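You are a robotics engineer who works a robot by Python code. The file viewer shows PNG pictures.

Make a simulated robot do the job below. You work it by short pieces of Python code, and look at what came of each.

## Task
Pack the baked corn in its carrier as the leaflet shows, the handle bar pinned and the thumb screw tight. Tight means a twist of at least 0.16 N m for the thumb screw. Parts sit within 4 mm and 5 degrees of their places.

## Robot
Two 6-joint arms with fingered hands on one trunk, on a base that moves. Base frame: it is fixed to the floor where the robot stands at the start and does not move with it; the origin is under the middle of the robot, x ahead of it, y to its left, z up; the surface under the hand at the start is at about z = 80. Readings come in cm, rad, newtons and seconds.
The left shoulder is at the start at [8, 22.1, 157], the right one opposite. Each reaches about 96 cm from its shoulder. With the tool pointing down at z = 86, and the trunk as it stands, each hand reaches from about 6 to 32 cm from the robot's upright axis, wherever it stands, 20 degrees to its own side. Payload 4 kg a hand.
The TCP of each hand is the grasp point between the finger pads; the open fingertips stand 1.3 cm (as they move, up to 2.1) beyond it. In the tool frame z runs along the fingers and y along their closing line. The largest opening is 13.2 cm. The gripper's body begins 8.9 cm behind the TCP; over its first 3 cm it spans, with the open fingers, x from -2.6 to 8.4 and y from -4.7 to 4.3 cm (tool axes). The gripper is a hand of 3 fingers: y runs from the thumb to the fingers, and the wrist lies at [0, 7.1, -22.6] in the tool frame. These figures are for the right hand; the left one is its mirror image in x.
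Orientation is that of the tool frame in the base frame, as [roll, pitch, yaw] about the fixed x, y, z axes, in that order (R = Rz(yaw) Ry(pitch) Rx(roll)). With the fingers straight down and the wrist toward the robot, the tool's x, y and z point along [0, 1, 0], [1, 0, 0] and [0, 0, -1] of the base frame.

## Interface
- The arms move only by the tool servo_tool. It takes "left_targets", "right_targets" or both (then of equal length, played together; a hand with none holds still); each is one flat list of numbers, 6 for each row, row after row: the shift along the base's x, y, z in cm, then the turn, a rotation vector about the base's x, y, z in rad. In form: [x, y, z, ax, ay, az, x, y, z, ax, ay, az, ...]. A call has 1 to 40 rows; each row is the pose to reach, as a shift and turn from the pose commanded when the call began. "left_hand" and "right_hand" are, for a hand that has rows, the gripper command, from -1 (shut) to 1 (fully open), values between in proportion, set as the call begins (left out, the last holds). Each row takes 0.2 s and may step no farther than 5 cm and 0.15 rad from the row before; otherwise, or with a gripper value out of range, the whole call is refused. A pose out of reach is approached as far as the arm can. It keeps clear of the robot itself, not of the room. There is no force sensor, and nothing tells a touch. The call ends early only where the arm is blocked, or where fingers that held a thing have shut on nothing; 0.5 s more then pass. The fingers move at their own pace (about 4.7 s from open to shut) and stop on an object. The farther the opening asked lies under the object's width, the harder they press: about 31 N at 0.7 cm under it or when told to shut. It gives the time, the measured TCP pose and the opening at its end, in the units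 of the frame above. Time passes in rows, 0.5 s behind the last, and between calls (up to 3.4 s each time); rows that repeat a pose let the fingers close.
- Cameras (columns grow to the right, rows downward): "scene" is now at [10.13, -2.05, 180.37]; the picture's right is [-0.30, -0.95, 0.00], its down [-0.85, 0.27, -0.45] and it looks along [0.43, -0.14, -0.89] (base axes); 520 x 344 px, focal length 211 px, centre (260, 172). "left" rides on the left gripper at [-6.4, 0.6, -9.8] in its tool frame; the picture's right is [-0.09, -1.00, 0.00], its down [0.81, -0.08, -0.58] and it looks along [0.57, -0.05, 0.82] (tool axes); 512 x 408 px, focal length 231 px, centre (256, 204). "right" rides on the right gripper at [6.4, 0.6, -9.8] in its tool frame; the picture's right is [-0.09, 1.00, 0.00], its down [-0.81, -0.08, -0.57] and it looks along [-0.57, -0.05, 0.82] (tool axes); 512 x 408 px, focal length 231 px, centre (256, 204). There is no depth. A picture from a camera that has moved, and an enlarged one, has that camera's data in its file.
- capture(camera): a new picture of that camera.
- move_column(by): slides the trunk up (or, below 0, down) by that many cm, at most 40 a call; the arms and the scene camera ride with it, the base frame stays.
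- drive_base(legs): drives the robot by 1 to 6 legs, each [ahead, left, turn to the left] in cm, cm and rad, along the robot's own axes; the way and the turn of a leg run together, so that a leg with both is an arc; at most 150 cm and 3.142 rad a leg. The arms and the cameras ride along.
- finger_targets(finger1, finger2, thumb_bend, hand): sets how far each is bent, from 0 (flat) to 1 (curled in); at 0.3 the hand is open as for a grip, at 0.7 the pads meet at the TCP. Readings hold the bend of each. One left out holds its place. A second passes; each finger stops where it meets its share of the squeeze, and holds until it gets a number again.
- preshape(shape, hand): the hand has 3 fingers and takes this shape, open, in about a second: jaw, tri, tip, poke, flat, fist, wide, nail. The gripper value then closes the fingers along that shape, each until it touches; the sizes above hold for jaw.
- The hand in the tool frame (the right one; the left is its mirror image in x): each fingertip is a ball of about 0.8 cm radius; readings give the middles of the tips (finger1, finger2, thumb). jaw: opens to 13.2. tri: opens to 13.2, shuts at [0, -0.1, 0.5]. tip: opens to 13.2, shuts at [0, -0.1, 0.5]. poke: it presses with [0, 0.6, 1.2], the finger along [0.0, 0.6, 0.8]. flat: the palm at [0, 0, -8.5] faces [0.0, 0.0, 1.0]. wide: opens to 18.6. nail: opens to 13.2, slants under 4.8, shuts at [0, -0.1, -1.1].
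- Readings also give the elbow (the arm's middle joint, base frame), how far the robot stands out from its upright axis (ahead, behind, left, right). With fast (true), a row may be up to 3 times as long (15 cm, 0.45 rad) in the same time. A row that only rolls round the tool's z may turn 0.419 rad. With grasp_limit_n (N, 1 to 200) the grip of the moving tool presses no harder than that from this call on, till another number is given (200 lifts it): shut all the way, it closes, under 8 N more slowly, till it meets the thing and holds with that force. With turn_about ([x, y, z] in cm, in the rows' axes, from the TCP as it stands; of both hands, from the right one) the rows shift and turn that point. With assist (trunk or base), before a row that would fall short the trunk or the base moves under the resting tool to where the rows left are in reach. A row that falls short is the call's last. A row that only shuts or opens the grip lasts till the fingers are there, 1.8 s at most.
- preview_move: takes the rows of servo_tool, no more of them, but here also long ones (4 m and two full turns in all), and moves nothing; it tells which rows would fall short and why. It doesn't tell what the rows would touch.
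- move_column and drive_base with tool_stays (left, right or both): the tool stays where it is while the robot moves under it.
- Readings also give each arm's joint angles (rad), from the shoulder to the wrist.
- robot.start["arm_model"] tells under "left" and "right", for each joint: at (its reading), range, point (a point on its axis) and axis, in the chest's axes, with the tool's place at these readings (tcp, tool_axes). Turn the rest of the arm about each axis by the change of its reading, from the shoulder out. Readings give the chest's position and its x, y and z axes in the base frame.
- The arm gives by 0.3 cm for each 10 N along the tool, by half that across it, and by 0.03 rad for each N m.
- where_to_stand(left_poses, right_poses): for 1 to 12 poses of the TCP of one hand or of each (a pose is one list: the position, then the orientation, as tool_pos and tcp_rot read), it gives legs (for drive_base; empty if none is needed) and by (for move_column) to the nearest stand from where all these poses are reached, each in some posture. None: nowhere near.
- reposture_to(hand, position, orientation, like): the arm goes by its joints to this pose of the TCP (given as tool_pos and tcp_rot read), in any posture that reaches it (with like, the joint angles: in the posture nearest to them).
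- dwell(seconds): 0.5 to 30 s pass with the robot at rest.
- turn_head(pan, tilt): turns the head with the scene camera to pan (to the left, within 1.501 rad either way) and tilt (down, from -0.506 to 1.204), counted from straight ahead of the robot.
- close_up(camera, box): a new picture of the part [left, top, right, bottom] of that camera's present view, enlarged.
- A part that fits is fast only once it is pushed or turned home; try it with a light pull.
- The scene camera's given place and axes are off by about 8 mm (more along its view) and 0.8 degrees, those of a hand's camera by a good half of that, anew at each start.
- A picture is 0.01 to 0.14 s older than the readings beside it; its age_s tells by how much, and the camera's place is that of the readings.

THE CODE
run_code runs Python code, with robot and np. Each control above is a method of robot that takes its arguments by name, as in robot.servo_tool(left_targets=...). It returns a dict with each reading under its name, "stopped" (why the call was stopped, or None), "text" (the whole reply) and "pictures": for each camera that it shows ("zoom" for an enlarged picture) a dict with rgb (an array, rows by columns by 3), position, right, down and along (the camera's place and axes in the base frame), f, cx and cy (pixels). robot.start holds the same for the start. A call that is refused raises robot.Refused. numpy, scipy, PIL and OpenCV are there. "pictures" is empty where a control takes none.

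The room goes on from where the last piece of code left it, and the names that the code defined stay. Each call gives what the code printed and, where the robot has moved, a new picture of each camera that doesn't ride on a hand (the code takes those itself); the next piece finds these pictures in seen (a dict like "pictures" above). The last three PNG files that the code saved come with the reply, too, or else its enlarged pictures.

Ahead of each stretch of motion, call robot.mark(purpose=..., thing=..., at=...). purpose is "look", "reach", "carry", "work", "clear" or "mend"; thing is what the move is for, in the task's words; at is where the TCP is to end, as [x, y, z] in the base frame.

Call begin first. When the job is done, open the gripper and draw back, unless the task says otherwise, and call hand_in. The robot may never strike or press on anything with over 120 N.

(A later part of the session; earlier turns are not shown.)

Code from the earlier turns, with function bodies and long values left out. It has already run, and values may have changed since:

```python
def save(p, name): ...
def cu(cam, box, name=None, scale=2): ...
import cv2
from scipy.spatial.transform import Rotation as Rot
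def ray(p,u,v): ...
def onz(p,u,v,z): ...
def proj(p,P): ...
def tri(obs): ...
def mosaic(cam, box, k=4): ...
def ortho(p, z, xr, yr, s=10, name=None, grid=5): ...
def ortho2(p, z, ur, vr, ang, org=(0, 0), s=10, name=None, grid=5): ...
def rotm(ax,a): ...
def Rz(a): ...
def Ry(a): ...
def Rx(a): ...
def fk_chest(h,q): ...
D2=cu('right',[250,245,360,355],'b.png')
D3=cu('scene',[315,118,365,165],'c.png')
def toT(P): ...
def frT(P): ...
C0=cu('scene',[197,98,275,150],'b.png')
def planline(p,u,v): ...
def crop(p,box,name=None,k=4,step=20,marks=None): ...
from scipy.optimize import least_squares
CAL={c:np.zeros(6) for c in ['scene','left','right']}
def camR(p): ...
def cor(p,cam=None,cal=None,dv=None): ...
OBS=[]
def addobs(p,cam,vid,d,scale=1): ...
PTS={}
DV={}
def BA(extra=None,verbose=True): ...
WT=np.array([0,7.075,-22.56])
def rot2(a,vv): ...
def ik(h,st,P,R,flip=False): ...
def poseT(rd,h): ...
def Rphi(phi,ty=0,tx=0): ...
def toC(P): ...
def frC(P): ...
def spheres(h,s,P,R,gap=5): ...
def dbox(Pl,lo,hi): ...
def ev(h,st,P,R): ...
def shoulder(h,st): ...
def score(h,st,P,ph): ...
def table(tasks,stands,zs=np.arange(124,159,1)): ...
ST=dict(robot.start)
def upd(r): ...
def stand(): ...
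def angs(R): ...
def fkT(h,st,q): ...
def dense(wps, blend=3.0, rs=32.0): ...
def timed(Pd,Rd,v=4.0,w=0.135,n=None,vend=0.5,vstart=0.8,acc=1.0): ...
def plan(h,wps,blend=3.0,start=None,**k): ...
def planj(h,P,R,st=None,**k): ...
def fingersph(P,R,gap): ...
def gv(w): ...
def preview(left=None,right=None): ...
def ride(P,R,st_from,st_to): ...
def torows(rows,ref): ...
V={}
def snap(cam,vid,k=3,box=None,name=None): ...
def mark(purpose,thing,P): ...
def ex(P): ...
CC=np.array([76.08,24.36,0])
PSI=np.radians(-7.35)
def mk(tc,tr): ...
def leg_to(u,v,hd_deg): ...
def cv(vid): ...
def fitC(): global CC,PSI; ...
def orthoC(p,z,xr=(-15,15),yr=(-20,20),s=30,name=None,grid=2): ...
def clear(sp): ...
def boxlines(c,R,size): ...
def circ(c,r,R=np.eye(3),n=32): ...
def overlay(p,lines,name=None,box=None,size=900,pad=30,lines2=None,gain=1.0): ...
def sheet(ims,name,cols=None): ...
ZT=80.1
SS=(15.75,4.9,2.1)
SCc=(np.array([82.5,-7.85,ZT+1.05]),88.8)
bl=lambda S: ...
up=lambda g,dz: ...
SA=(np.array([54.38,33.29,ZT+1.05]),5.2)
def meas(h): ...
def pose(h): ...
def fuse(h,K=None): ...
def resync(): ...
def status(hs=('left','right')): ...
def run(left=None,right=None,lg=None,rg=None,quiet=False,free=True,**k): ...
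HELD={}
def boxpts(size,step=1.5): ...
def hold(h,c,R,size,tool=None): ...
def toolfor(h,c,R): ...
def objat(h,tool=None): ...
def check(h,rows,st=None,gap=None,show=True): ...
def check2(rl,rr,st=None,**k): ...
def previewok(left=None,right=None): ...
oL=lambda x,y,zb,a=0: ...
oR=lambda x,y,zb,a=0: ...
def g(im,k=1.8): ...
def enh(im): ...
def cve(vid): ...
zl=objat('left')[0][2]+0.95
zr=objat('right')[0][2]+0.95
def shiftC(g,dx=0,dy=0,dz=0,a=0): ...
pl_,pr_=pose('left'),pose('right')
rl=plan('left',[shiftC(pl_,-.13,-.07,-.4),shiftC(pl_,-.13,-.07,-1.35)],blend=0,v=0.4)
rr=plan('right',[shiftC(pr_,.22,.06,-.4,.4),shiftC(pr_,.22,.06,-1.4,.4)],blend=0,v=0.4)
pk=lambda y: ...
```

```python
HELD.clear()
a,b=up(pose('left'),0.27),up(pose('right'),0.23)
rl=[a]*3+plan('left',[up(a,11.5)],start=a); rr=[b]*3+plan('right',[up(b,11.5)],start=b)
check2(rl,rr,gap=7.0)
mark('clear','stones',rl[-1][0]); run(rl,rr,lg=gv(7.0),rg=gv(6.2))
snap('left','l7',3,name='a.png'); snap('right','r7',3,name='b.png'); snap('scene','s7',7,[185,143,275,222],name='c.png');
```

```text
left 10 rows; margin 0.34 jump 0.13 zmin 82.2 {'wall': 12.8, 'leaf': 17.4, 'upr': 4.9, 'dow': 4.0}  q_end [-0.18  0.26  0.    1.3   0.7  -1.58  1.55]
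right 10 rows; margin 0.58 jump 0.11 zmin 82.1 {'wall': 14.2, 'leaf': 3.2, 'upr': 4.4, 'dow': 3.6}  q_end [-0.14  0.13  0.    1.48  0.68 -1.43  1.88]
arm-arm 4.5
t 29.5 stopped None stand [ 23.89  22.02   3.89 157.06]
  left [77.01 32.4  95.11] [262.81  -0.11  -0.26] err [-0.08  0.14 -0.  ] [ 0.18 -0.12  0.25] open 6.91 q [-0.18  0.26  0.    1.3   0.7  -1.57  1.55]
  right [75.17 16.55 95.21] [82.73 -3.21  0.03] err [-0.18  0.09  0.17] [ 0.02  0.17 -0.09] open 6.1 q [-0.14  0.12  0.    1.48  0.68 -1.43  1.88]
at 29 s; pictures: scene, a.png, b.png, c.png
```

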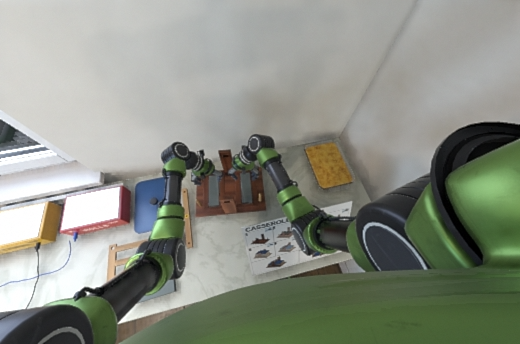

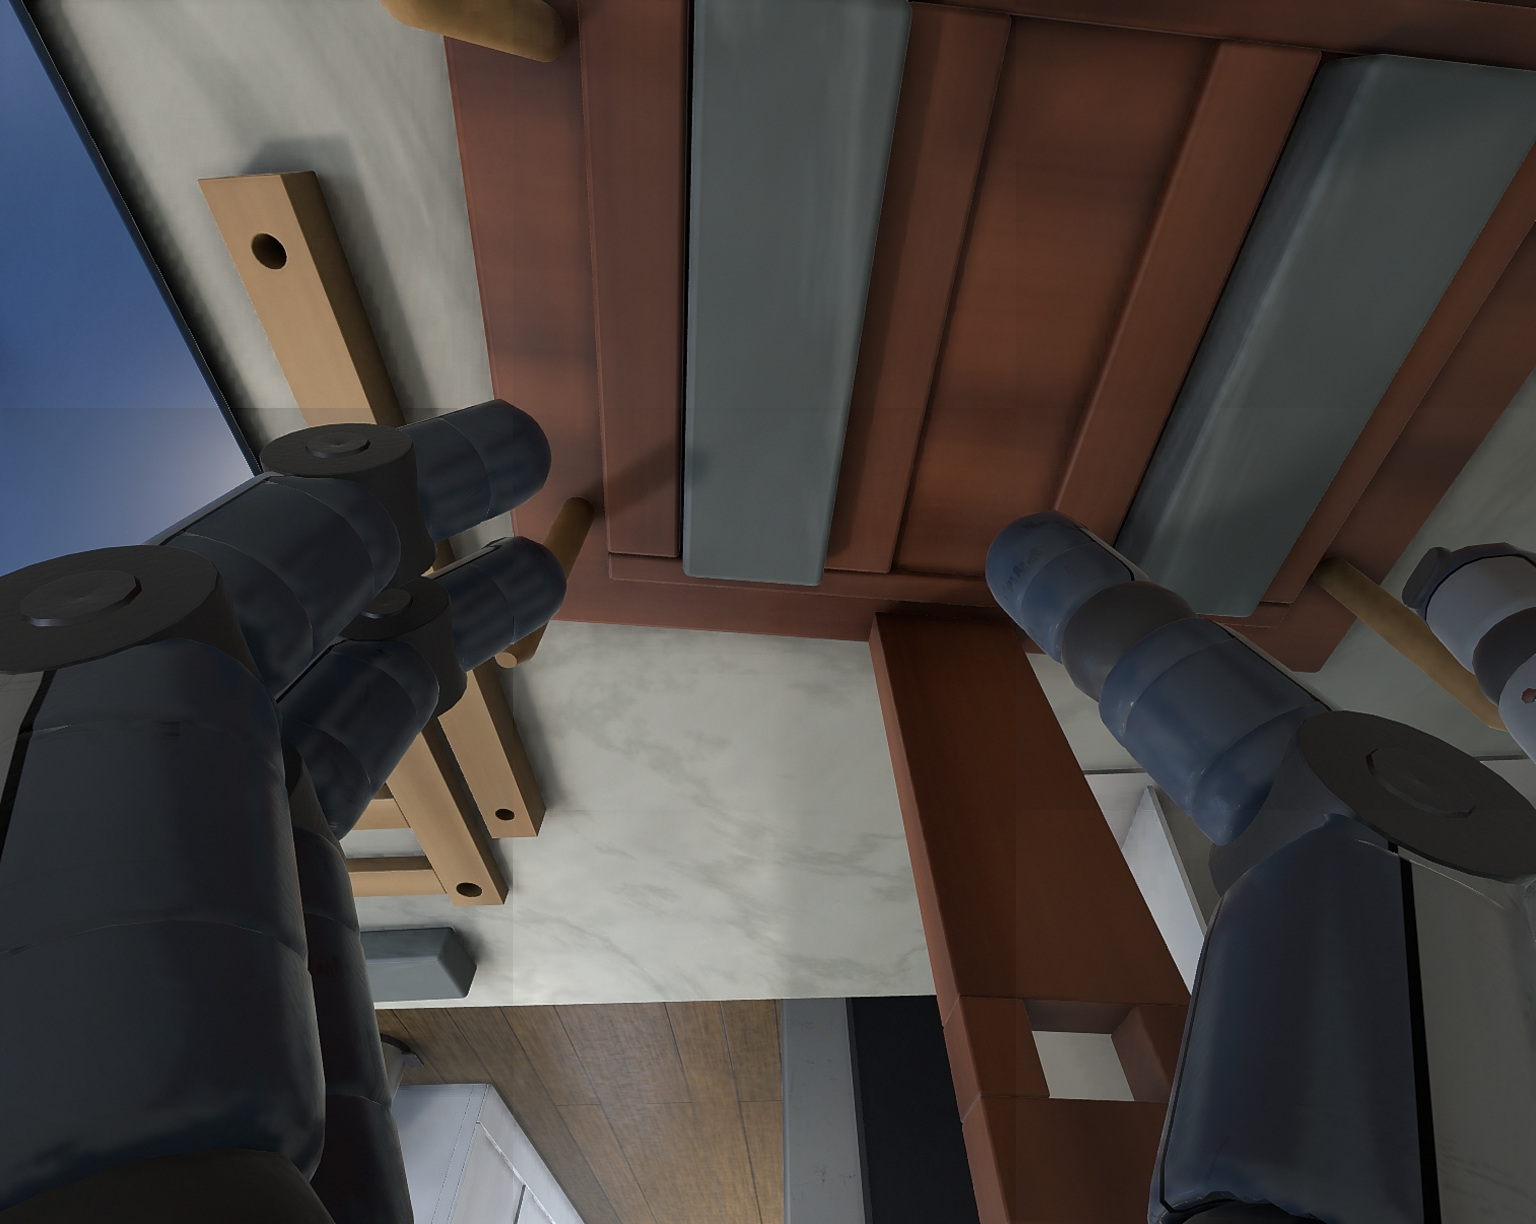

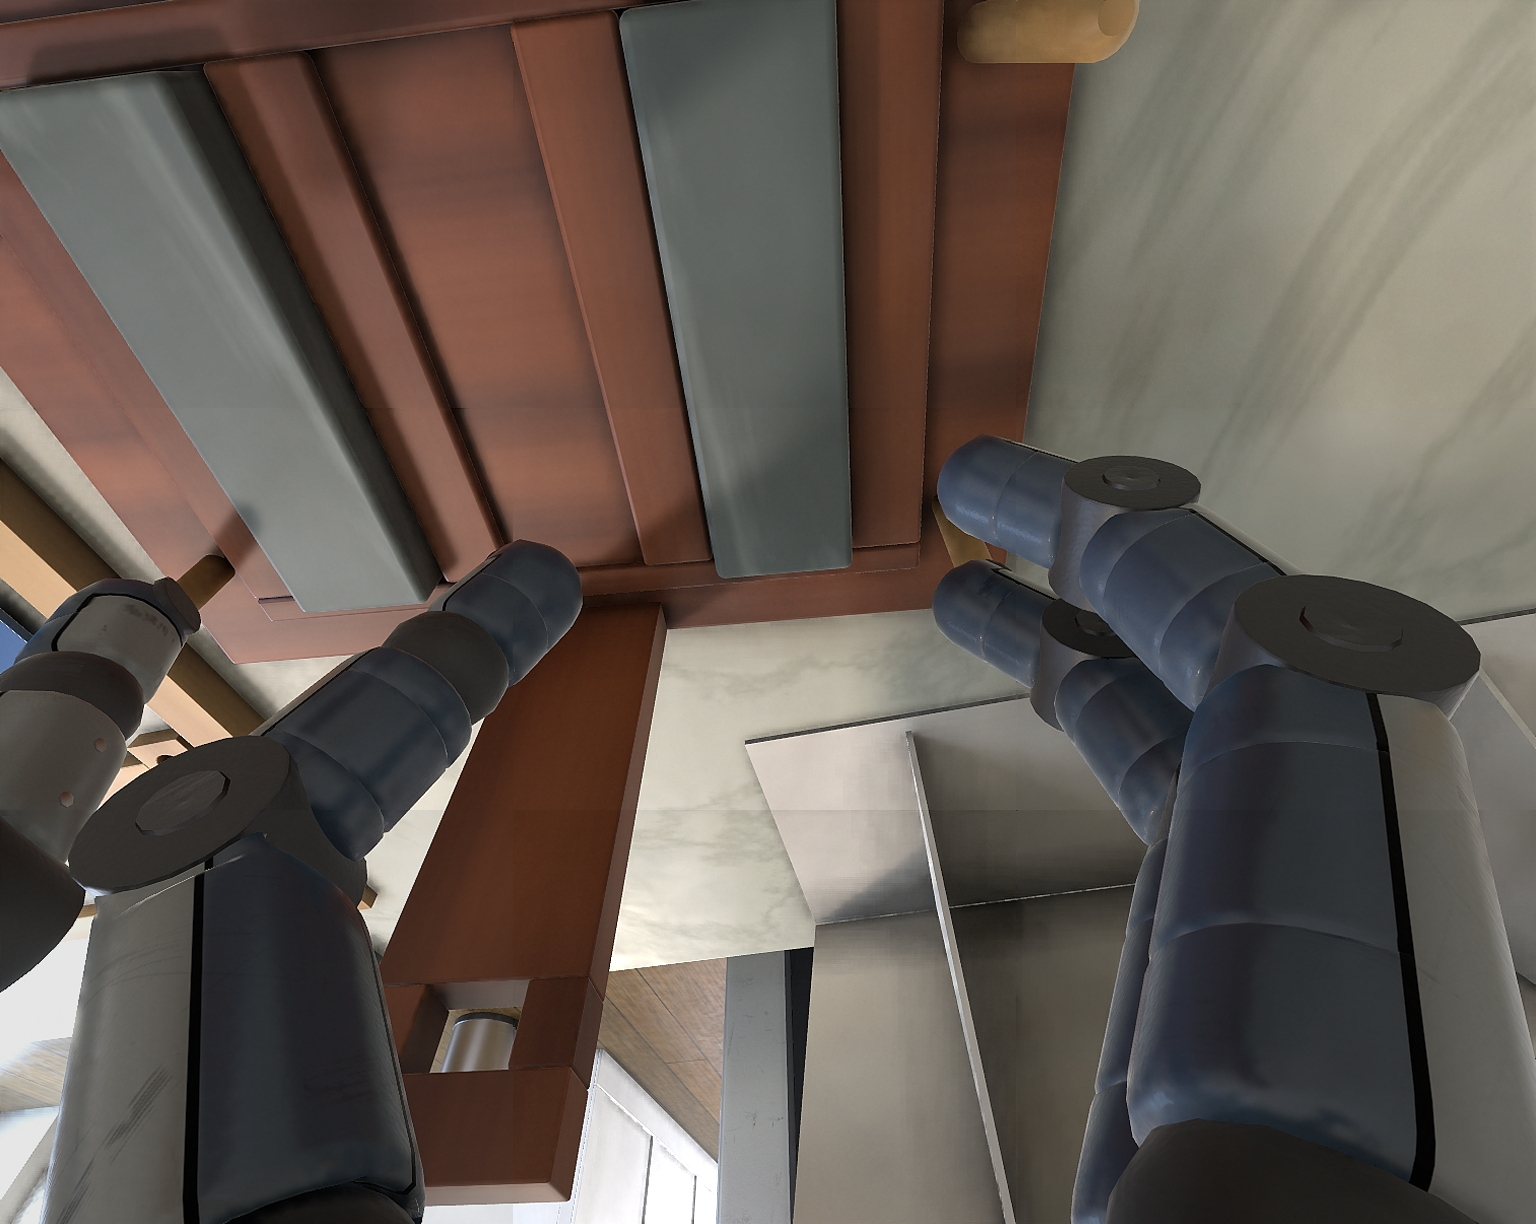

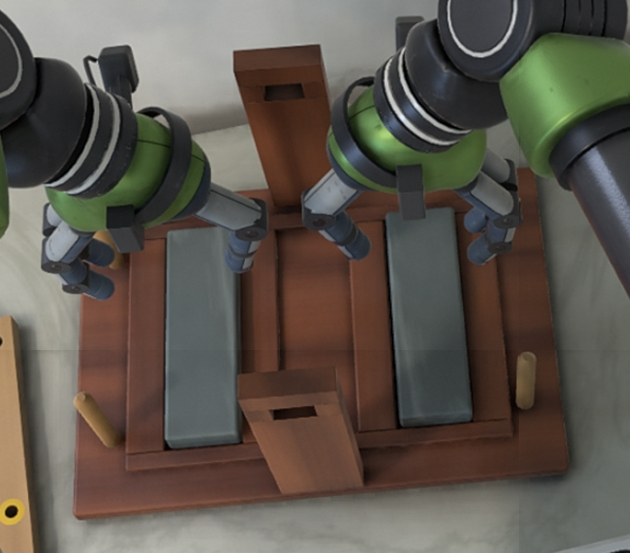

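```python
addobs(V['l7'],'left','l7',dict(bF=(269,251),bN=(505,814),rNR=(468.5,889),dNL=(506.5,659.5),rcNRo=(503,904),rcNRi=(454,905),bcNL=(494,837),bcNR=(537,836),sNiBL=(1025,999),sNiTL=(1050,1098),sNiBR=(1137,1004),p2FL=(1011,14),p2FR=(1221,40),p2NL=(891,573),bcFL=(199,180),bcFR=(283,174)))
addobs(V['r7'],'right','r7',dict(sNiBL=(432,984),sNiBR=(531,979),sNiTR=(509,1069),p2FL=(310,51),p2FR=(512,24),p2NR=(644,566),lfBL=(746,743),uNbr=(556,1184)))
addobs(C0,'scene','s0',dict(sFiTL=(532,130),sFiTR=(597,144),sFiBL=(535,165),sFiBR=(598,179),sNoTL=(333,580),sNoTR=(403,596),sNoBL=(340,611),sNoBR=(409,627)),2)
PAR=dict(cu=76.16,cv=24.36,psi=-0.1314,dx=6.8,dy=14.38,dz=90.03,ui=10.35,uo=11.8,uw=2.8,uz=100.5,sw=1.3,sb=96.5,st=98.3,px=8.05,py=2.65,pz=82.1,
         ru=54.0,rv=65.2,ra=0.013,rz=81.03,rx=8.35,ro=15.95,ri=12.95,bu=67.53,bv=46.58,ba=0.013,bz=81.85,bh=12.65,bl=14.5,bw=1.14)
def model(p):
    M={}
    def F(u,v,a):
        R=Rz(a); return lambda x,y,z: frT(R@np.array([x,y,z])+[u,v,0])
    C=F(p['cu'],p['cv'],p['psi']); Rk=F(p['ru'],p['rv'],p['ra']); B=F(p['bu'],p['bv'],p['ba'])
    for a,sx in [('F',1),('N',-1)]:
        M['b'+a]=B(sx*p['bh'],0,p['bz'])
        for b,sy in [('L',1),('R',-1)]:
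            M['d'+a+b]=C(sx*p['dx'],sy*p['dy'],p['dz']); M['r'+a+b]=Rk(sx*p['dx'],sy*p['dy'],p['rz'])
            M['p2'+a+b]=C(sx*p['px'],sy*p['py'],p['pz']); M['bc'+a+b]=B(sx*p['bl'],sy*p['bw'],p['bz'])
            for c in 'oi':
                M['rc'+a+b+c]=Rk(sx*p['rx'],sy*p['r'+c],p['rz']); M['u'+a+c+b]=C(sx*p['u'+c],sy*p['uw'],p['uz'])
                for d,k in [('T','st'),('B','sb')]: M['s'+a+c+d+b]=C(sx*p['u'+c],sy*p['sw'],p[k])
    M['bC']=B(0,0,p['bz']); M['uFbl']=M['uFoL'];M['uFbr']=M['uFoR'];M['uNbl']=M['uNiL'];M['uNbr']=M['uNiR']
    return M
def BA2(verbose=True):
    global CC,PSI
    from collections import defaultdict
    by=defaultdict(list)
    for o in OBS: by[o[2]].append(o)
    M0=model(PAR); mn=list(M0); keys=list(PAR)
    free=[n for n in by if n not in M0 and len({o[0] for o in by[n]})>=2]; names=mn+free
    obs=[o for o in OBS if o[2] in names]
    vids=sorted({o[0] for o in obs}); cams=['scene','left','right']
    X0=np.array([tri([(cor(o[1]),o[3],o[4]) for o in by[n]])[0] for n in free])
    Rn=[]
    for o in obs:
        U,_,Vt=np.linalg.svd(camR(o[1])); Rn.append(U@Vt)
    Rn=np.array(Rn); Pn=np.array([o[1]['position'] for o in obs],float)
    dm=np.array([[(o[3]-o[1]['cx'])/o[1]['f'],(o[4]-o[1]['cy'])/o[1]['f']] for o in obs])
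    ci=np.array([cams.index(o[1]['cam']) for o in obs]); vi=np.array([vids.index(o[0]) for o in obs]); pi=np.array([names.index(o[2]) for o in obs])
    sig=np.where(ci==0,0.0007,0.0017)[:,None]
    pr=np.array([.5,.5,.8,.008,.008,.008]+[.28,.28,.45,.0046,.0046,.0046]*2); nv=len(vids); k0=18+6*nv; k1=k0+len(keys)
    p0=np.array([PAR[k] for k in keys])
    def pts(x):
        M=model(dict(zip(keys,x[k0:k1]))); return np.r_[np.array([M[n] for n in mn]),x[k1:].reshape(-1,3)]
    def res(x):
        cal=x[:18].reshape(3,6); dv=x[18:k0].reshape(nv,6); X=pts(x); c=cal[ci]+dv[vi]
        loc=Rot.from_rotvec(c[:,3:]).inv().apply(np.einsum('nji,nj->ni',Rn,X[pi]-Pn)-c[:,:3])
        return np.concatenate([((loc[:,:2]/loc[:,2:]-dm)/sig).ravel(),x[:18]/pr,(dv/np.array([.07]*3+[.001]*3)).ravel(),(x[k0:k1]-p0)/5])
    x0=np.r_[np.concatenate([CAL[c] for c in cams]),np.zeros(6*nv),p0,X0.ravel()]
    s=least_squares(res,x0,x_scale='jac',loss='soft_l1',f_scale=2.0,max_nfev=30)
    sd=np.sqrt(np.diag(np.linalg.inv(s.jac.T@s.jac)))
    for i,c in enumerate(cams):
        CAL[c]=s.x[6*i:6*i+6]; print(c,CAL[c][:3],np.degrees(CAL[c][3:]),'+-',sd[6*i:6*i+3],np.degrees(sd[6*i+3:6*i+6]))
    for i,v in enumerate(vids): DV[v]=s.x[18+6*i:24+6*i]
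    PAR.update(zip(keys,s.x[k0:k1])); PTS.update(zip(names,pts(s.x)))
    print(' '.join('%s=%.3f(%.2f)'%(k,PAR[k],e) for k,e in zip(keys,sd[k0:k1])))
    r=np.linalg.norm(res(s.x)[:2*len(obs)].reshape(-1,2),axis=1); print('rms',np.sqrt((r**2).mean()),[(obs[j][0],obs[j][2],round(r[j],1)) for j in np.where(r>2.2)[0]])
    print({n:toT(PTS[n]).round(2).tolist() for n in free})
    if verbose: print({v:DV[v][:3].round(2).tolist() for v in vids})
    CC=np.array([PAR['cu'],PAR['cv'],0]); PSI=PAR['psi']
BA2()
st_=lambda y:boxlines(frC([0,y,81.55+1.05]),Rz(PSI),SS)
sheet([overlay(cv('l7'),st_(8)+st_(-8),size=780),overlay(cv('r7'),st_(8)+st_(-8),size=780)],'a.png')
```

```text
scene [ 0.049 -0.104 -0.577] [ 0.377  0.658 -0.659] +- [0.181 0.197 0.315] [0.098 0.099 0.103]
left [-0.134  0.579  0.735] [-0.061 -0.164  0.442] +- [0.09  0.165 0.159] [0.096 0.123 0.107]
right [0.279 0.251 0.132] [ 0.048 -0.226  0.34 ] +- [0.06  0.137 0.172] [0.071 0.092 0.107]
cu=76.140(0.06) cv=24.412(0.05) psi=-0.129(0.00) dx=6.801(0.02) dy=14.406(0.03) dz=90.232(0.20) ui=10.316(0.04) uo=11.821(0.04) uw=2.815(0.02) uz=100.767(0.21) sw=1.297(0.01) sb=96.753(0.21) st=98.700(0.21) px=8.131(0.04) py=2.636(0.02) pz=82.079(0.21) ru=54.001(0.13) rv=65.338(0.12) ra=0.011(0.00) rz=81.144(0.21) rx=8.357(0.03) ro=16.006(0.04) ri=13.050(0.04) bu=67.520(0.09) bv=46.666(0.08) ba=0.011(0.00) bz=81.975(0.20) bh=12.666(0.03) bl=14.496(0.03) bw=1.152(0.02)
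rms 1.0174588890936762 [('s2', 'dFR', np.float64(2.2)), ('s1', 'lfTL', np.float64(4.1)), ('l7', 'sNiBR', np.float64(2.4)), ('l7', 'p2FL', np.float64(3.1)), ('l7', 'bcFR', np.float64(2.5)), ('r7', 'p2NR', np.float64(2.5))]
{'p3FR': [82.63, 12.75, 82.29], 'lugFR': [94.18, -33.7, 84.79], 'lfBL': [54.83, 22.08, 80.42], 'lfBR': [55.44, -19.68, 80.69], 'baseNR': [62.2, 9.24, 81.6], 'lfTL': [50.94, 21.95, 106.37]}
{'l0': [0.02, 0.05, -0.02], 'l1': [-0.01, -0.06, 0.0], 'l7': [-0.01, 0.04, 0.03], 'r0': [-0.02, 0.01, 0.04], 'r1': [0.01, -0.02, 0.02], 'r2': [-0.0, 0.06, -0.02], 'r7': [0.03, -0.04, -0.04], 's0': [0.0, -0.02, -0.03], 's1': [0.03, -0.02, 0.01], 's2': [-0.03, 0.04, 0.01]}
at 29 s; pictures: a.png
```

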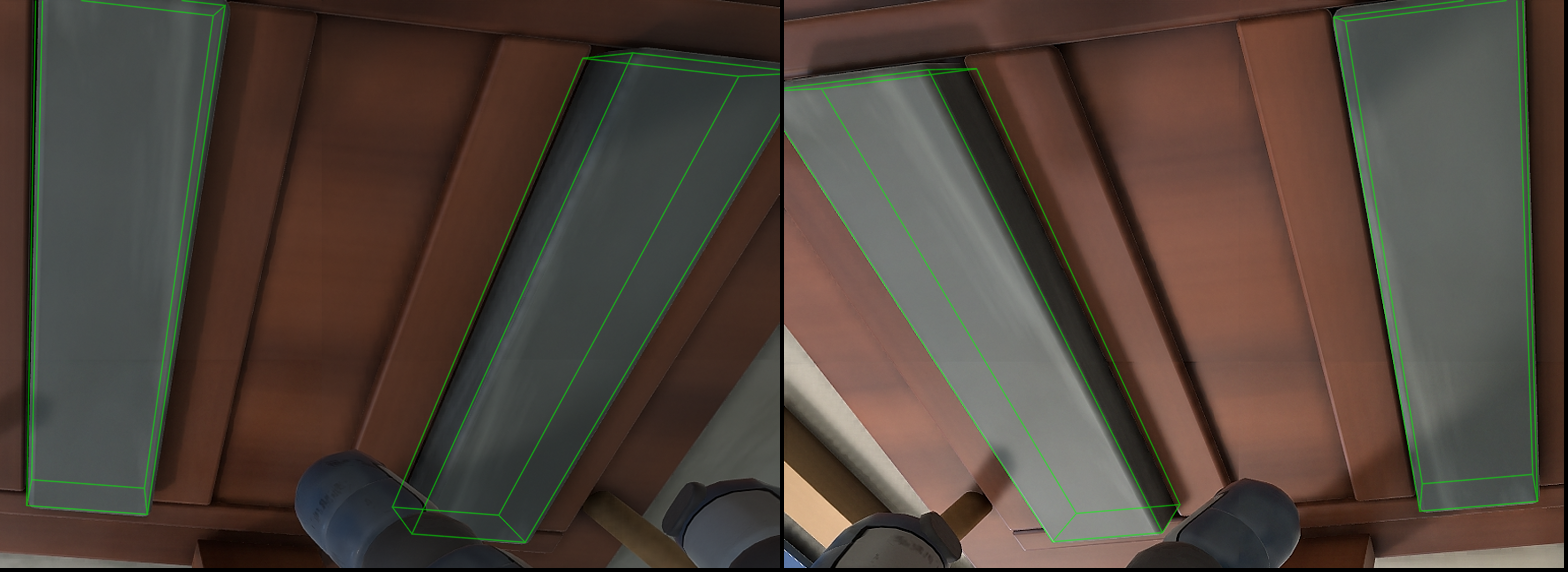

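```python
def tipcircles(p,tool,tips,r=0.8):
    out=[]; o=toT(p['position'])
    for t in tips:
        c=tool[0]+tool[1]@np.array(t); d=c-o; L=np.linalg.norm(d); d/=L
        a=np.cross(d,[0,0,1.]);a/=np.linalg.norm(a); out.append(circ(c-d*r*r/L,r*np.sqrt(1-r*r/L/L),np.c_[a,np.cross(d,a),d]))
    return out
ims=[]
for v,h,rd in [('l7','left',ST),('r7','right',ST),('l0','left',robot.start),('r0','right',robot.start)]:
    p=cv(v); ims.append(overlay(p,tipcircles(p,poseT(rd,h),rd[h+'_fingertips']),size=1400,gain=1.6))
sheet(ims,'a.png',1)
```

```text
at 29 s; pictures: a.png
```

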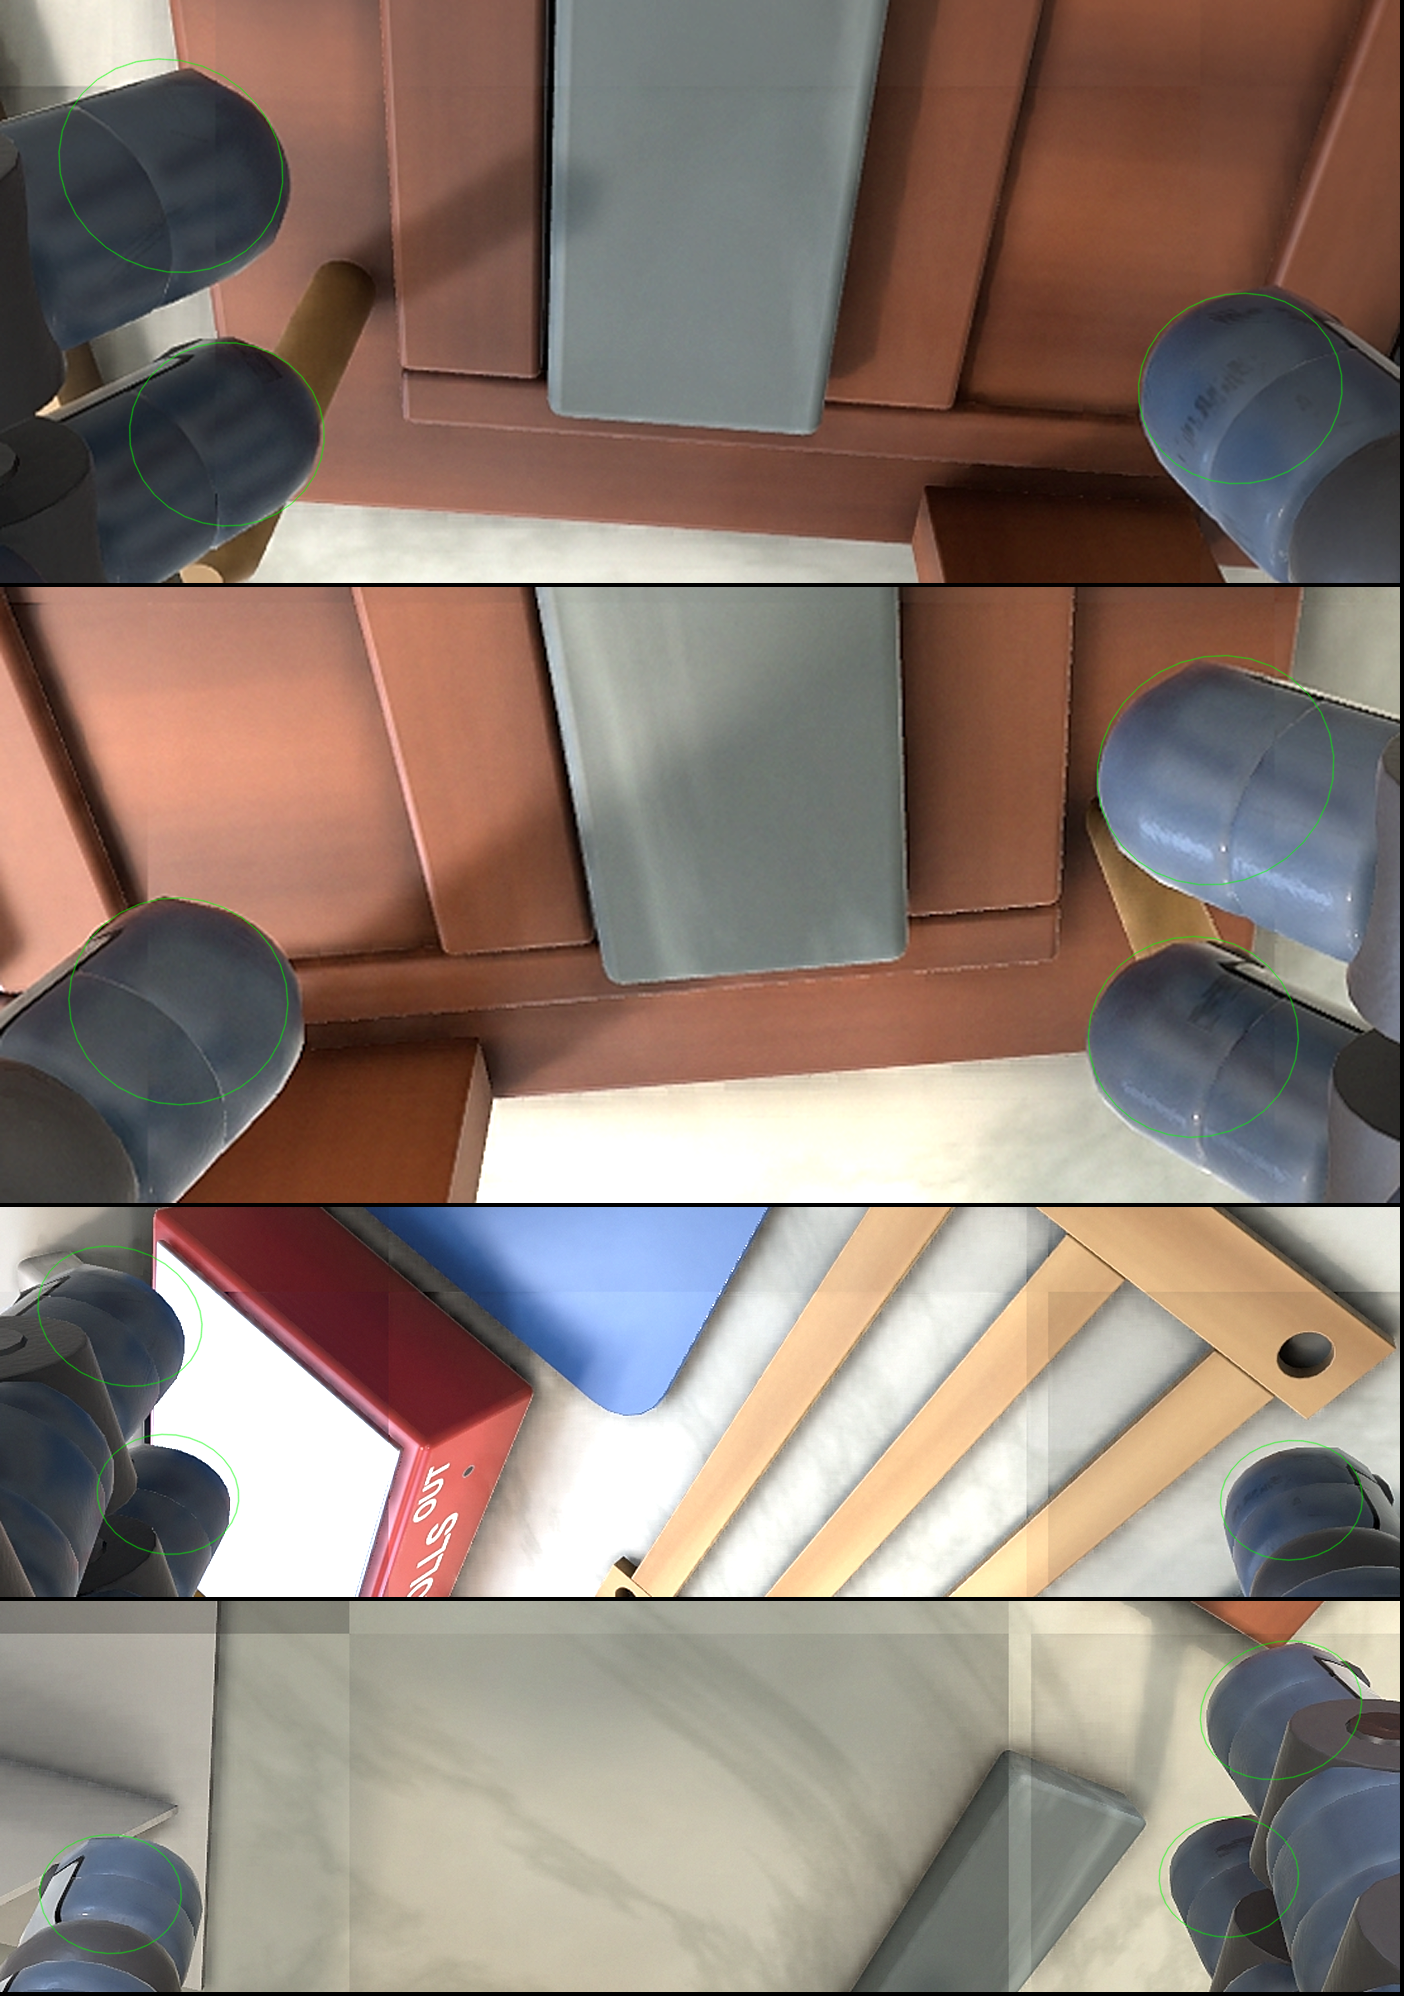

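```python
def rrect(c,R,a,b,r,z,n=6):
    pts=[]
    for k,(sx,sy) in enumerate([(1,1),(-1,1),(-1,-1),(1,-1)]):
        for t in np.linspace(k*np.pi/2,(k+1)*np.pi/2,n): pts.append([sx*(a-r)+r*np.cos(t),sy*(b-r)+r*np.sin(t),z])
    pts.append(pts[0]); return np.array(c)+np.array(pts)@R.T
DM=dict(a=13.45,b=9.85,r=3.0,h=5.4,w=0.6,corn=4.0,lug=15.8,lw=5.6,lz=4.7)
def dishlines(c,R,m=DM):
    L=[rrect(c,R,m['a'],m['b'],m['r'],m['h']),rrect(c,R,m['a'],m['b'],m['r'],0)]
    for s in(1,-1): L.append(np.array(c)+np.array([[s*m['a'],m['lw'],m['lz']],[s*m['lug'],m['lw'],m['lz']],[s*m['lug'],-m['lw'],m['lz']],[s*m['a'],-m['lw'],m['lz']]])@R.T)
    return L
def dishin(c,R,m=DM): return [rrect(c,R,m['a']-m['w'],m['b']-m['w'],m['r']-m['w'],m['corn'])]
DP=(np.array([78.25,-28.3,80.1]),Rz(np.radians(0.7)))
ims=[overlay(cv(v),dishlines(*DP),size=sz,pad=12,lines2=dishin(*DP),gain=1.3) for v,sz in [('r0',1500),('r2',1500)]]
sheet(ims,'a.png',1)
snap('scene','s7d',8,[295,135,360,195])
sheet([overlay(cv(v),dishlines(*DP),size=850,pad=12,lines2=dishin(*DP),gain=1.3) for v in ['s7d','s1']],'b.png')
```

```text
at 29 s; pictures: a.png, b.png
```

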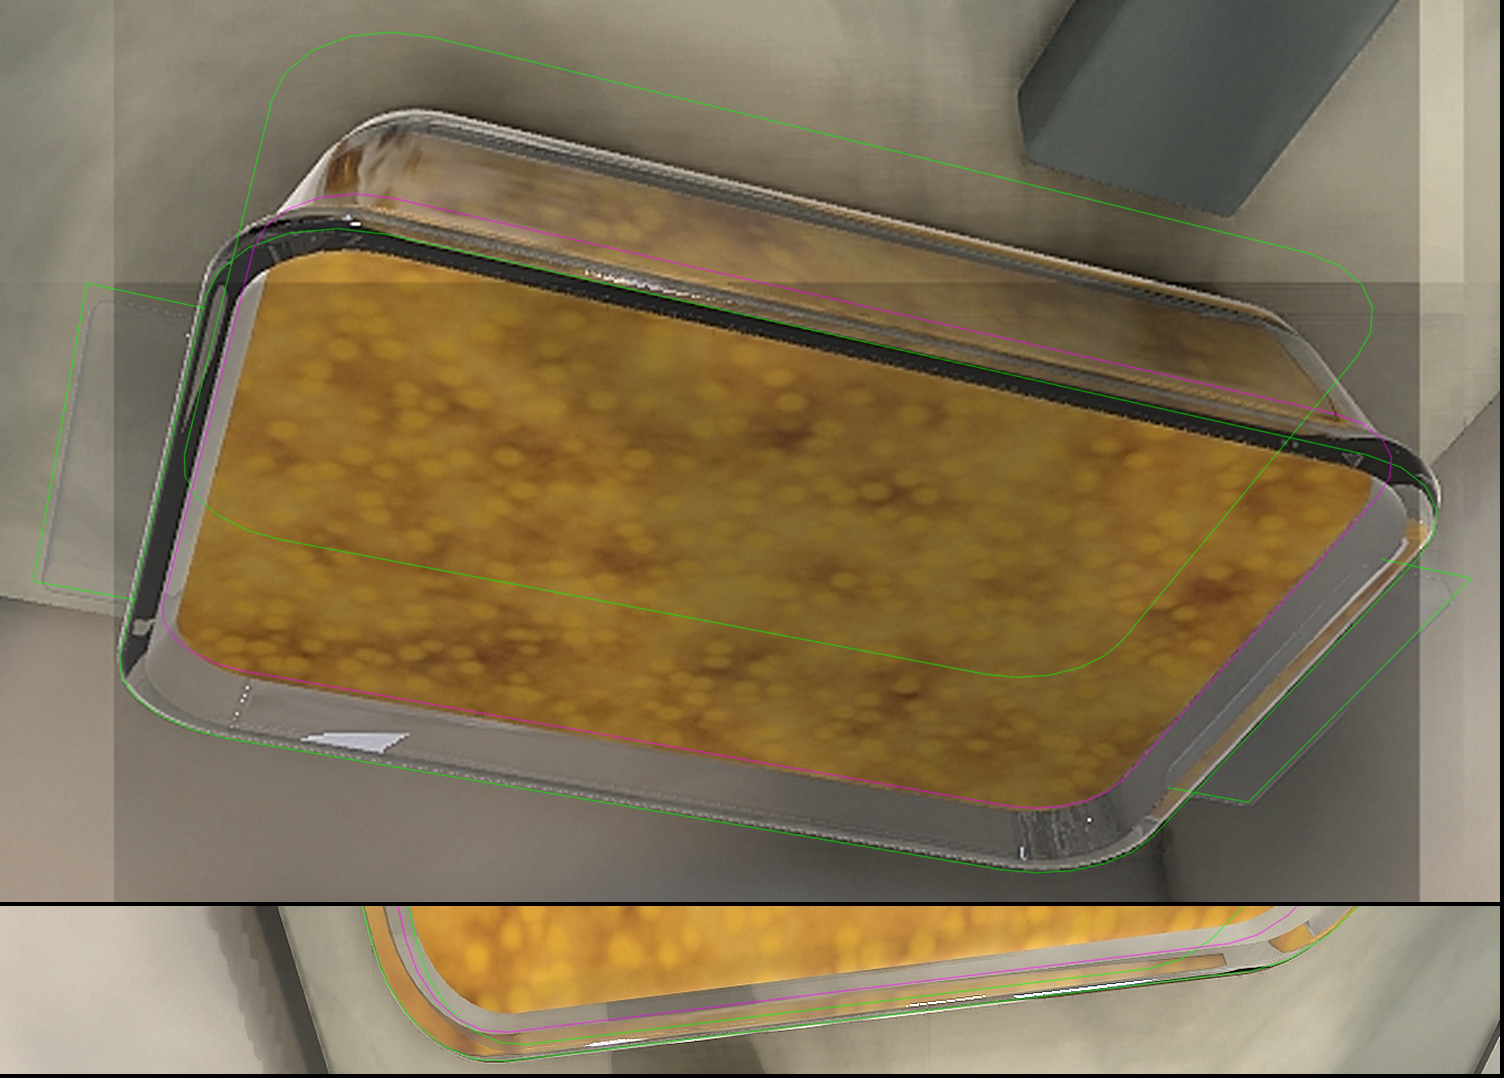

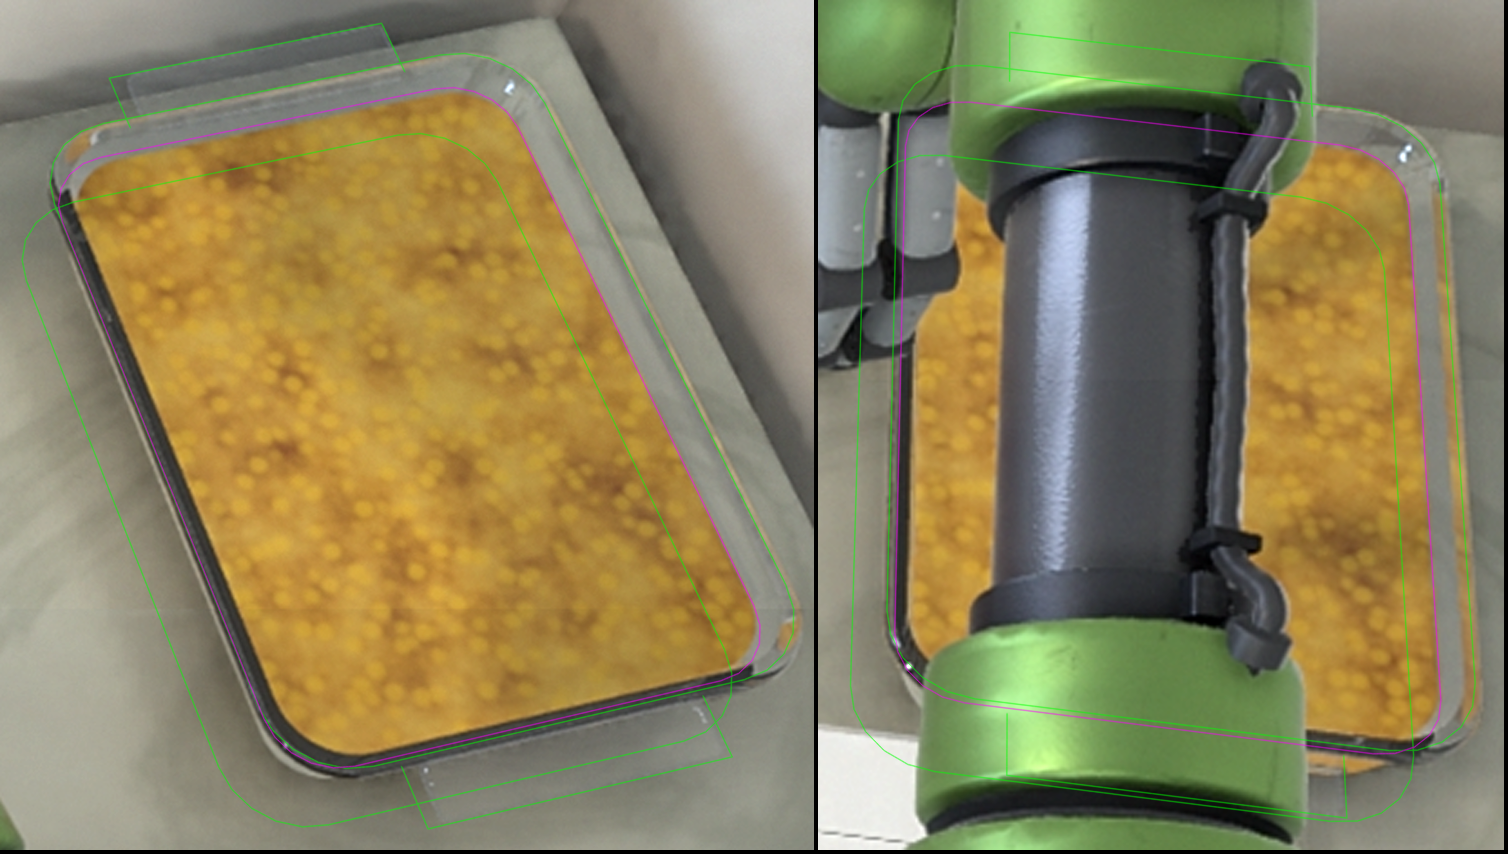

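```python
Ls=[planline(cor(D3,'scene'),735/2,260/2),planline(cor(D3,'scene'),905/2,5),planline(cor(D2,'right'),245,355),planline(cor(D2,'right'),254,405),planline(cv('s2'),1555,40),planline(cv('s2'),1480,175)]
A=np.zeros((2,2));b=np.zeros(2)
for o,d in Ls:
    d=d/np.linalg.norm(d);M=np.eye(2)-np.outer(d,d);A+=M;b+=M@o
print('corner',np.linalg.solve(A,b),'table corner',toT(onz(cor(D3,'scene'),362,105.5,80.1)))
def grip(side,x,thumb_out,lean=20,zc=4.75,yc=9.4):
    # tool pose in the dish frame; the middle between the tip balls at (x, side*yc, zc)
    phi=90*side if thumb_out else -90*side
    R=Rx(np.radians(-side*lean))@Rphi(phi)
    return np.array([x,side*yc,zc])-R@[0,0,0.45],R
def att(D,g): return (D[0]+D[1]@g[0],D[1]@g[1])
DF=(frC([0,0,84.7]),Rz(PSI+np.pi/2))
def sc2(h,st,P,R,fam=1):
    s=ev(h,st,P,R)
    if s is None: return -9
    q6=(1 if h=='left' else -1)*s['q'][6]
    if fam*q6<-1.5: return -5
    return min(s['margin']*30,s['cl']['wall']*2,s['cl']['leaf'],8)
WALL=[99.3,-47.3]
gR=grip(-1,-8.3,True); gL1=grip(1,8.3,False); gL2=grip(1,8.3,True)
print([ (g[0]+g[1]@WT).round(1) for g in (gR,gL1,gL2)])
def dtab(Ds,stands,zs=(146,152,158)):
    for b in stands:
        line='%-14s'%str(b)
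        for z in zs:
            st=(b[0],b[1],np.radians(b[2]),z)
            line+=' |z%d'%z+''.join(' %s %5.1f'%(n,min(sc2(h,st,*att(D,g),fam) for D in Ds)) for n,h,g,fam in [('R','right',gR,1),('Lin','left',gL1,1),('Lout','left',gL2,0)])
        print(line)
print('pick'); dtab([DP,up(DP,8)],[(u,v,hd) for u in [26,31] for v in [-10,-4,2] for hd in [-25,-12,0]])
print('place'); dtab([DF,up(DF,17.5)],[(u,v,hd) for u in [26,31] for v in [-4,2,8,14] for hd in [-12,0,15]])
```

```text
corner [ 98.974 -46.771] table corner [ 95.901 -43.438  80.1  ]
[array([ -8.3, -10.6,  28.8]), array([ 8.3, 23.9, 24. ]), array([ 8.3, 10.6, 28.8])]
pick
(26, -10, -25) |z146 R   1.9 Lin  -3.9 Lout  -0.5 |z152 R   1.9 Lin   1.9 Lout   4.6 |z158 R   1.9 Lin   8.0 Lout   8.0
(26, -10, -12) |z146 R   1.9 Lin  -2.2 Lout   2.0 |z152 R   1.9 Lin   3.9 Lout   7.5 |z158 R   1.9 Lin  -9.0 Lout  -9.0
(26, -10, 0)   |z146 R   1.9 Lin   0.4 Lout   5.3 |z152 R   1.9 Lin  -9.0 Lout  -9.0 |z158 R   1.9 Lin  -9.0 Lout  -9.0
(26, -4, -25)  |z146 R   1.9 Lin  -2.8 Lout   0.8 |z152 R   1.9 Lin   2.8 Lout   5.7 |z158 R   1.9 Lin   4.1 Lout  -4.4
(26, -4, -12)  |z146 R   1.9 Lin  -0.8 Lout   3.7 |z152 R   1.9 Lin   5.3 Lout  -9.0 |z158 R   1.9 Lin  -9.0 Lout  -9.0
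(26, -4, 0)    |z146 R   1.9 Lin   2.2 Lout  -9.0 |z152 R   1.9 Lin  -9.0 Lout  -9.0 |z158 R   1.9 Lin  -9.0 Lout  -9.0
(26, 2, -25)   |z146 R   1.9 Lin  -1.1 Lout   1.9 |z152 R   1.9 Lin   4.4 Lout   4.5 |z158 R   1.9 Lin  -9.0 Lout  -9.0
(26, 2, -12)   |z146 R   1.9 Lin   1.3 Lout  -4.4 |z152 R   1.9 Lin  -9.0 Lout  -9.0 |z158 R   1.9 Lin  -9.0 Lout  -9.0
(26, 2, 0)     |z146 R   1.9 Lin  -9.0 Lout  -9.0 |z152 R   1.9 Lin  -9.0 Lout  -9.0 |z158 R   1.9 Lin  -9.0 Lout  -9.0
(31, -10, -25) |z146 R   1.9 Lin  -4.6 Lout  -1.4 |z152 R   1.9 Lin   0.9 Lout   3.4 |z158 R   1.9 Lin   7.1 Lout   8.0
(31, -10, -12) |z146 R   1.9 Lin  -3.5 Lout   0.2 |z152 R   1.9 Lin   2.1 Lout   5.0 |z158 R   1.9 Lin   8.0 Lout   6.7
(31, -10, 0)   |z146 R   1.9 Lin  -1.9 Lout   2.5 |z152 R   1.9 Lin   4.1 Lout   7.5 |z158 R   1.9 Lin  -9.0 Lout  -9.0
(31, -4, -25)  |z146 R   1.9 Lin  -3.4 Lout  -1.3 |z152 R   1.9 Lin   1.7 Lout   3.5 |z158 R   1.9 Lin   8.0 Lout   8.0
(31, -4, -12)  |z146 R   1.9 Lin  -2.1 Lout   0.9 |z152 R   1.9 Lin   3.3 Lout   5.9 |z158 R   1.9 Lin   2.1 Lout  -9.0
(31, -4, 0)    |z146 R   1.9 Lin  -0.3 Lout   3.9 |z152 R   1.9 Lin   5.8 Lout  -9.0 |z158 R   1.9 Lin  -9.0 Lout  -9.0
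(31, 2, -25)   |z146 R   1.9 Lin  -1.5 Lout  -0.5 |z152 R   1.9 Lin   3.2 Lout   4.4 |z158 R   1.9 Lin   8.0 Lout  -2.5
(31, 2, -12)   |z146 R   1.9 Lin  -0.1 Lout   2.5 |z152 R   1.9 Lin   5.3 Lout  -9.0 |z158 R   1.9 Lin  -9.0 Lout  -9.0
(31, 2, 0)     |z146 R   0.9 Lin   2.0 Lout  -9.0 |z152 R   1.9 Lin  -9.0 Lout  -9.0 |z158 R   1.9 Lin  -9.0 Lout  -9.0
place
(26, -4, -12)  |z146 R  -9.0 Lin   2.8 Lout -18.0 |z152 R  -9.0 Lin   3.9 Lout -12.7 |z158 R  -9.0 Lin   5.1 Lout  -7.4
(26, -4, 0)    |z146 R  -9.0 Lin   4.4 Lout -18.5 |z152 R  -9.0 Lin   5.8 Lout -13.3 |z158 R  -9.0 Lin   6.5 Lout  -8.1
(26, -4, 15)   |z146 R   6.6 Lin   6.8 Lout -17.9 |z152 R   5.3 Lin   7.2 Lout -13.0 |z158 R  -9.0 Lin   7.8 Lout  -8.1
(26, 2, -12)   |z146 R  -9.0 Lin   0.4 Lout -19.9 |z152 R  -9.0 Lin   4.5 Lout -14.1 |z158 R  -9.0 Lin   6.6 Lout  -8.5
(26, 2, 0)     |z146 R   8.0 Lin   1.8 Lout -20.2 |z152 R  -9.0 Lin   5.8 Lout -14.6 |z158 R  -9.0 Lin   8.0 Lout  -9.2
(26, 2, 15)    |z146 R   2.9 Lin   5.3 Lout -19.3 |z152 R   8.0 Lin   8.0 Lout -14.2 |z158 R   2.7 Lin   8.0 Lout  -9.1
(26, 8, -12)   |z146 R   2.4 Lin  -1.8 Lout -21.4 |z152 R  -9.0 Lin   2.6 Lout -15.2 |z158 R  -9.0 Lin   7.4 Lout  -9.4
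(26, 8, 0)     |z146 R   4.3 Lin   0.2 Lout -21.3 |z152 R   7.7 Lin   4.3 Lout -15.5 |z158 R  -9.0 Lin   8.0 Lout  -9.9
(26, 8, 15)    |z146 R   0.3 Lin   3.3 Lout -20.2 |z152 R   6.1 Lin   5.3 Lout -15.0 |z158 R   8.0 Lin   7.6 Lout  -9.7
(26, 14, -12)  |z146 R   6.3 Lin  -2.9 Lout -22.3 |z152 R  -4.4 Lin   1.7 Lout -15.9 |z158 R  -9.0 Lin   6.7 Lout -10.0
(26, 14, 0)    |z146 R   1.7 Lin  -1.2 Lout -21.9 |z152 R   8.0 Lin  -0.3 Lout -16.0 |z158 R   1.4 Lin   0.7 Lout -10.3
(26, 14, 15)   |z146 R  -1.7 Lin  -2.7 Lout -20.5 |z152 R   4.2 Lin  -2.2 Lout -15.2 |z158 R   8.0 Lin  -1.7 Lout  -9.9
(31, -4, -12)  |z146 R  -9.0 Lin   0.9 Lout -17.7 |z152 R  -9.0 Lin   2.0 Lout -12.0 |z158 R  -9.0 Lin   3.6 Lout  -6.5
(31, -4, 0)    |z146 R   8.0 Lin   2.0 Lout -18.7 |z152 R  -9.0 Lin   4.4 Lout -13.2 |z158 R  -9.0 Lin   5.5 Lout  -7.7
(31, -4, 15)   |z146 R   4.4 Lin   4.3 Lout -18.8 |z152 R   8.0 Lin   6.4 Lout -13.6 |z158 R   3.2 Lin   7.0 Lout  -8.4
(31, 2, -12)   |z146 R   7.0 Lin  -1.7 Lout -19.5 |z152 R  -9.0 Lin   2.7 Lout -13.3 |z158 R  -9.0 Lin   5.4 Lout  -7.5
(31, 2, 0)     |z146 R   4.7 Lin  -0.8 Lout -20.5 |z152 R   8.0 Lin   3.4 Lout -14.5 |z158 R  -9.0 Lin   7.1 Lout  -8.8
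(31, 2, 15)    |z146 R   1.7 Lin   2.0 Lout -20.3 |z152 R   6.8 Lin   5.9 Lout -14.8 |z158 R   8.0 Lin   8.0 Lout  -9.4
(31, 8, -12)   |z146 R   4.9 Lin  -4.1 Lout -21.2 |z152 R   6.3 Lin   0.7 Lout -14.4 |z158 R  -9.0 Lin   5.8 Lout  -8.3
(31, 8, 0)     |z146 R   1.6 Lin  -2.6 Lout -21.8 |z152 R   7.7 Lin   1.9 Lout -15.5 |z158 R   7.4 Lin   6.8 Lout  -9.6
(31, 8, 15)    |z146 R  -0.7 Lin   0.6 Lout -21.4 |z152 R   4.3 Lin   4.7 Lout -15.6 |z158 R   8.0 Lin   8.0 Lout -10.1
(31, 14, -12)  |z146 R   2.0 Lin  -5.2 Lout -22.2 |z152 R   8.0 Lin  -0.3 Lout -15.2 |z158 R  -0.5 Lin   4.9 Lout  -9.0
(31, 14, 0)    |z146 R  -0.7 Lin  -3.2 Lout -22.4 |z152 R   5.2 Lin  -0.2 Lout -16.0 |z158 R   8.0 Lin   1.0 Lout -10.0
(31, 14, 15)   |z146 R  -2.7 Lin  -3.1 Lout -21.7 |z152 R   2.6 Lin  -2.7 Lout -15.9 |z158 R   8.0 Lin  -2.3 Lout -10.3
at 29 s; pictures: none, as the robot has not moved
```

```python
from scipy.interpolate import CubicSpline, PchipInterpolator
WALL=[98.9,-46.9]
def planj(h,wps,tail=None,st=None,blend=4,**k):
    # joint-space path through the poses wps, then straight through the poses tail
    st=st or stand(); W=[pose(h)]+list(wps); Q=[ik(h,st,*w)['q'] for w in W]; out=[]
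    for (Pa,Ra),(Pb,Rb),qa,qb in zip(W[:-1],W[1:],Q[:-1],Q[1:]):
        t=np.linspace(0,1,25); F=[fkT(h,st,qa+(qb-qa)*x) for x in t]
        e0=Pa-F[0][0]; e1=np.array(Pb)-F[-1][0]; r0=Rot.from_matrix(Ra@F[0][1].T).as_rotvec(); r1=Rot.from_matrix(Rb@F[-1][1].T).as_rotvec()
        out+=[(f[0]+e0*(1-x)+e1*x,Rot.from_rotvec(r0*(1-x)+r1*x).as_matrix()@f[1]) for f,x in list(zip(F,t))[1:]]
    return plan(h,out+list(tail or []),blend=blend,**k)
SB=(np.array([39.3,61.55,ZT+1.05]),93.0)
gB=(np.array([*SB[0][:2],82.05]),Rphi(270+SB[1]))
gR=grip(-1,-8.3,True,lean=12); hR=att(DP,gR); hR=(hR[0]+[0,3,16],hR[1])
rr=planj('right',[(np.array([73,3,103.]),Rphi(100)),hR])
rl=plan('left',[((66,45,97),Rphi(290)),up(gB,12),up(gB,8)],blend=6,n=len(rr))
check2(rl+[gB],rr); print(np.array([p for p,_ in rr])[::4])
if previewok(rl,rr):
    mark('reach','stone',gB[0]); run(rl,rr,rg=gv(4.0))
    snap('left','l8',3,name='a.png'); snap('right','r8',3,name='b.png')
    overlay(cv('l8'),bl(SB),'c.png',size=700)
```

```text
left 34 rows; margin 0.43 jump 0.30 zmin 80.6 {'wall': 13.6, 'leaf': 18.1, 'upr': 6.8, 'dow': 4.4}  q_end [ 1.41 -0.46  0.    1.63  0.76 -1.17  1.41]
right 33 rows; margin 0.06 jump 0.16 zmin 94.3 {'wall': 5.4, 'leaf': 5.3, 'upr': 6.8, 'dow': 6.3}  q_end [ 0.81  0.31  0.    1.45 -0.35 -1.42 -2.33]
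arm-arm 6.4
[[ 75.317  15.368  95.719]
 [ 73.481   3.892 102.386]
 [ 80.804  -3.754 102.905]
 [ 85.909 -10.011 104.296]
 [ 87.514 -15.108 105.213]
 [ 85.666 -19.814 104.516]
 [ 80.666 -25.307 102.683]
 [ 73.697 -31.678 101.379]
 [ 70.067 -34.894 101.29 ]]
["left hand would fall short: row 19, 20, 21, 22, 23, 24, 25, 26, 27, 28, 29, 30, 31, 32, 33, 34 (row 19: the arm would meet the robot's body; short by 2.1 cm and 0.087 rad; another posture of the arm reaches the last pose; with assist the robot looks for a place from which the rows are in reach)"]
at 29 s; pictures: scene
```

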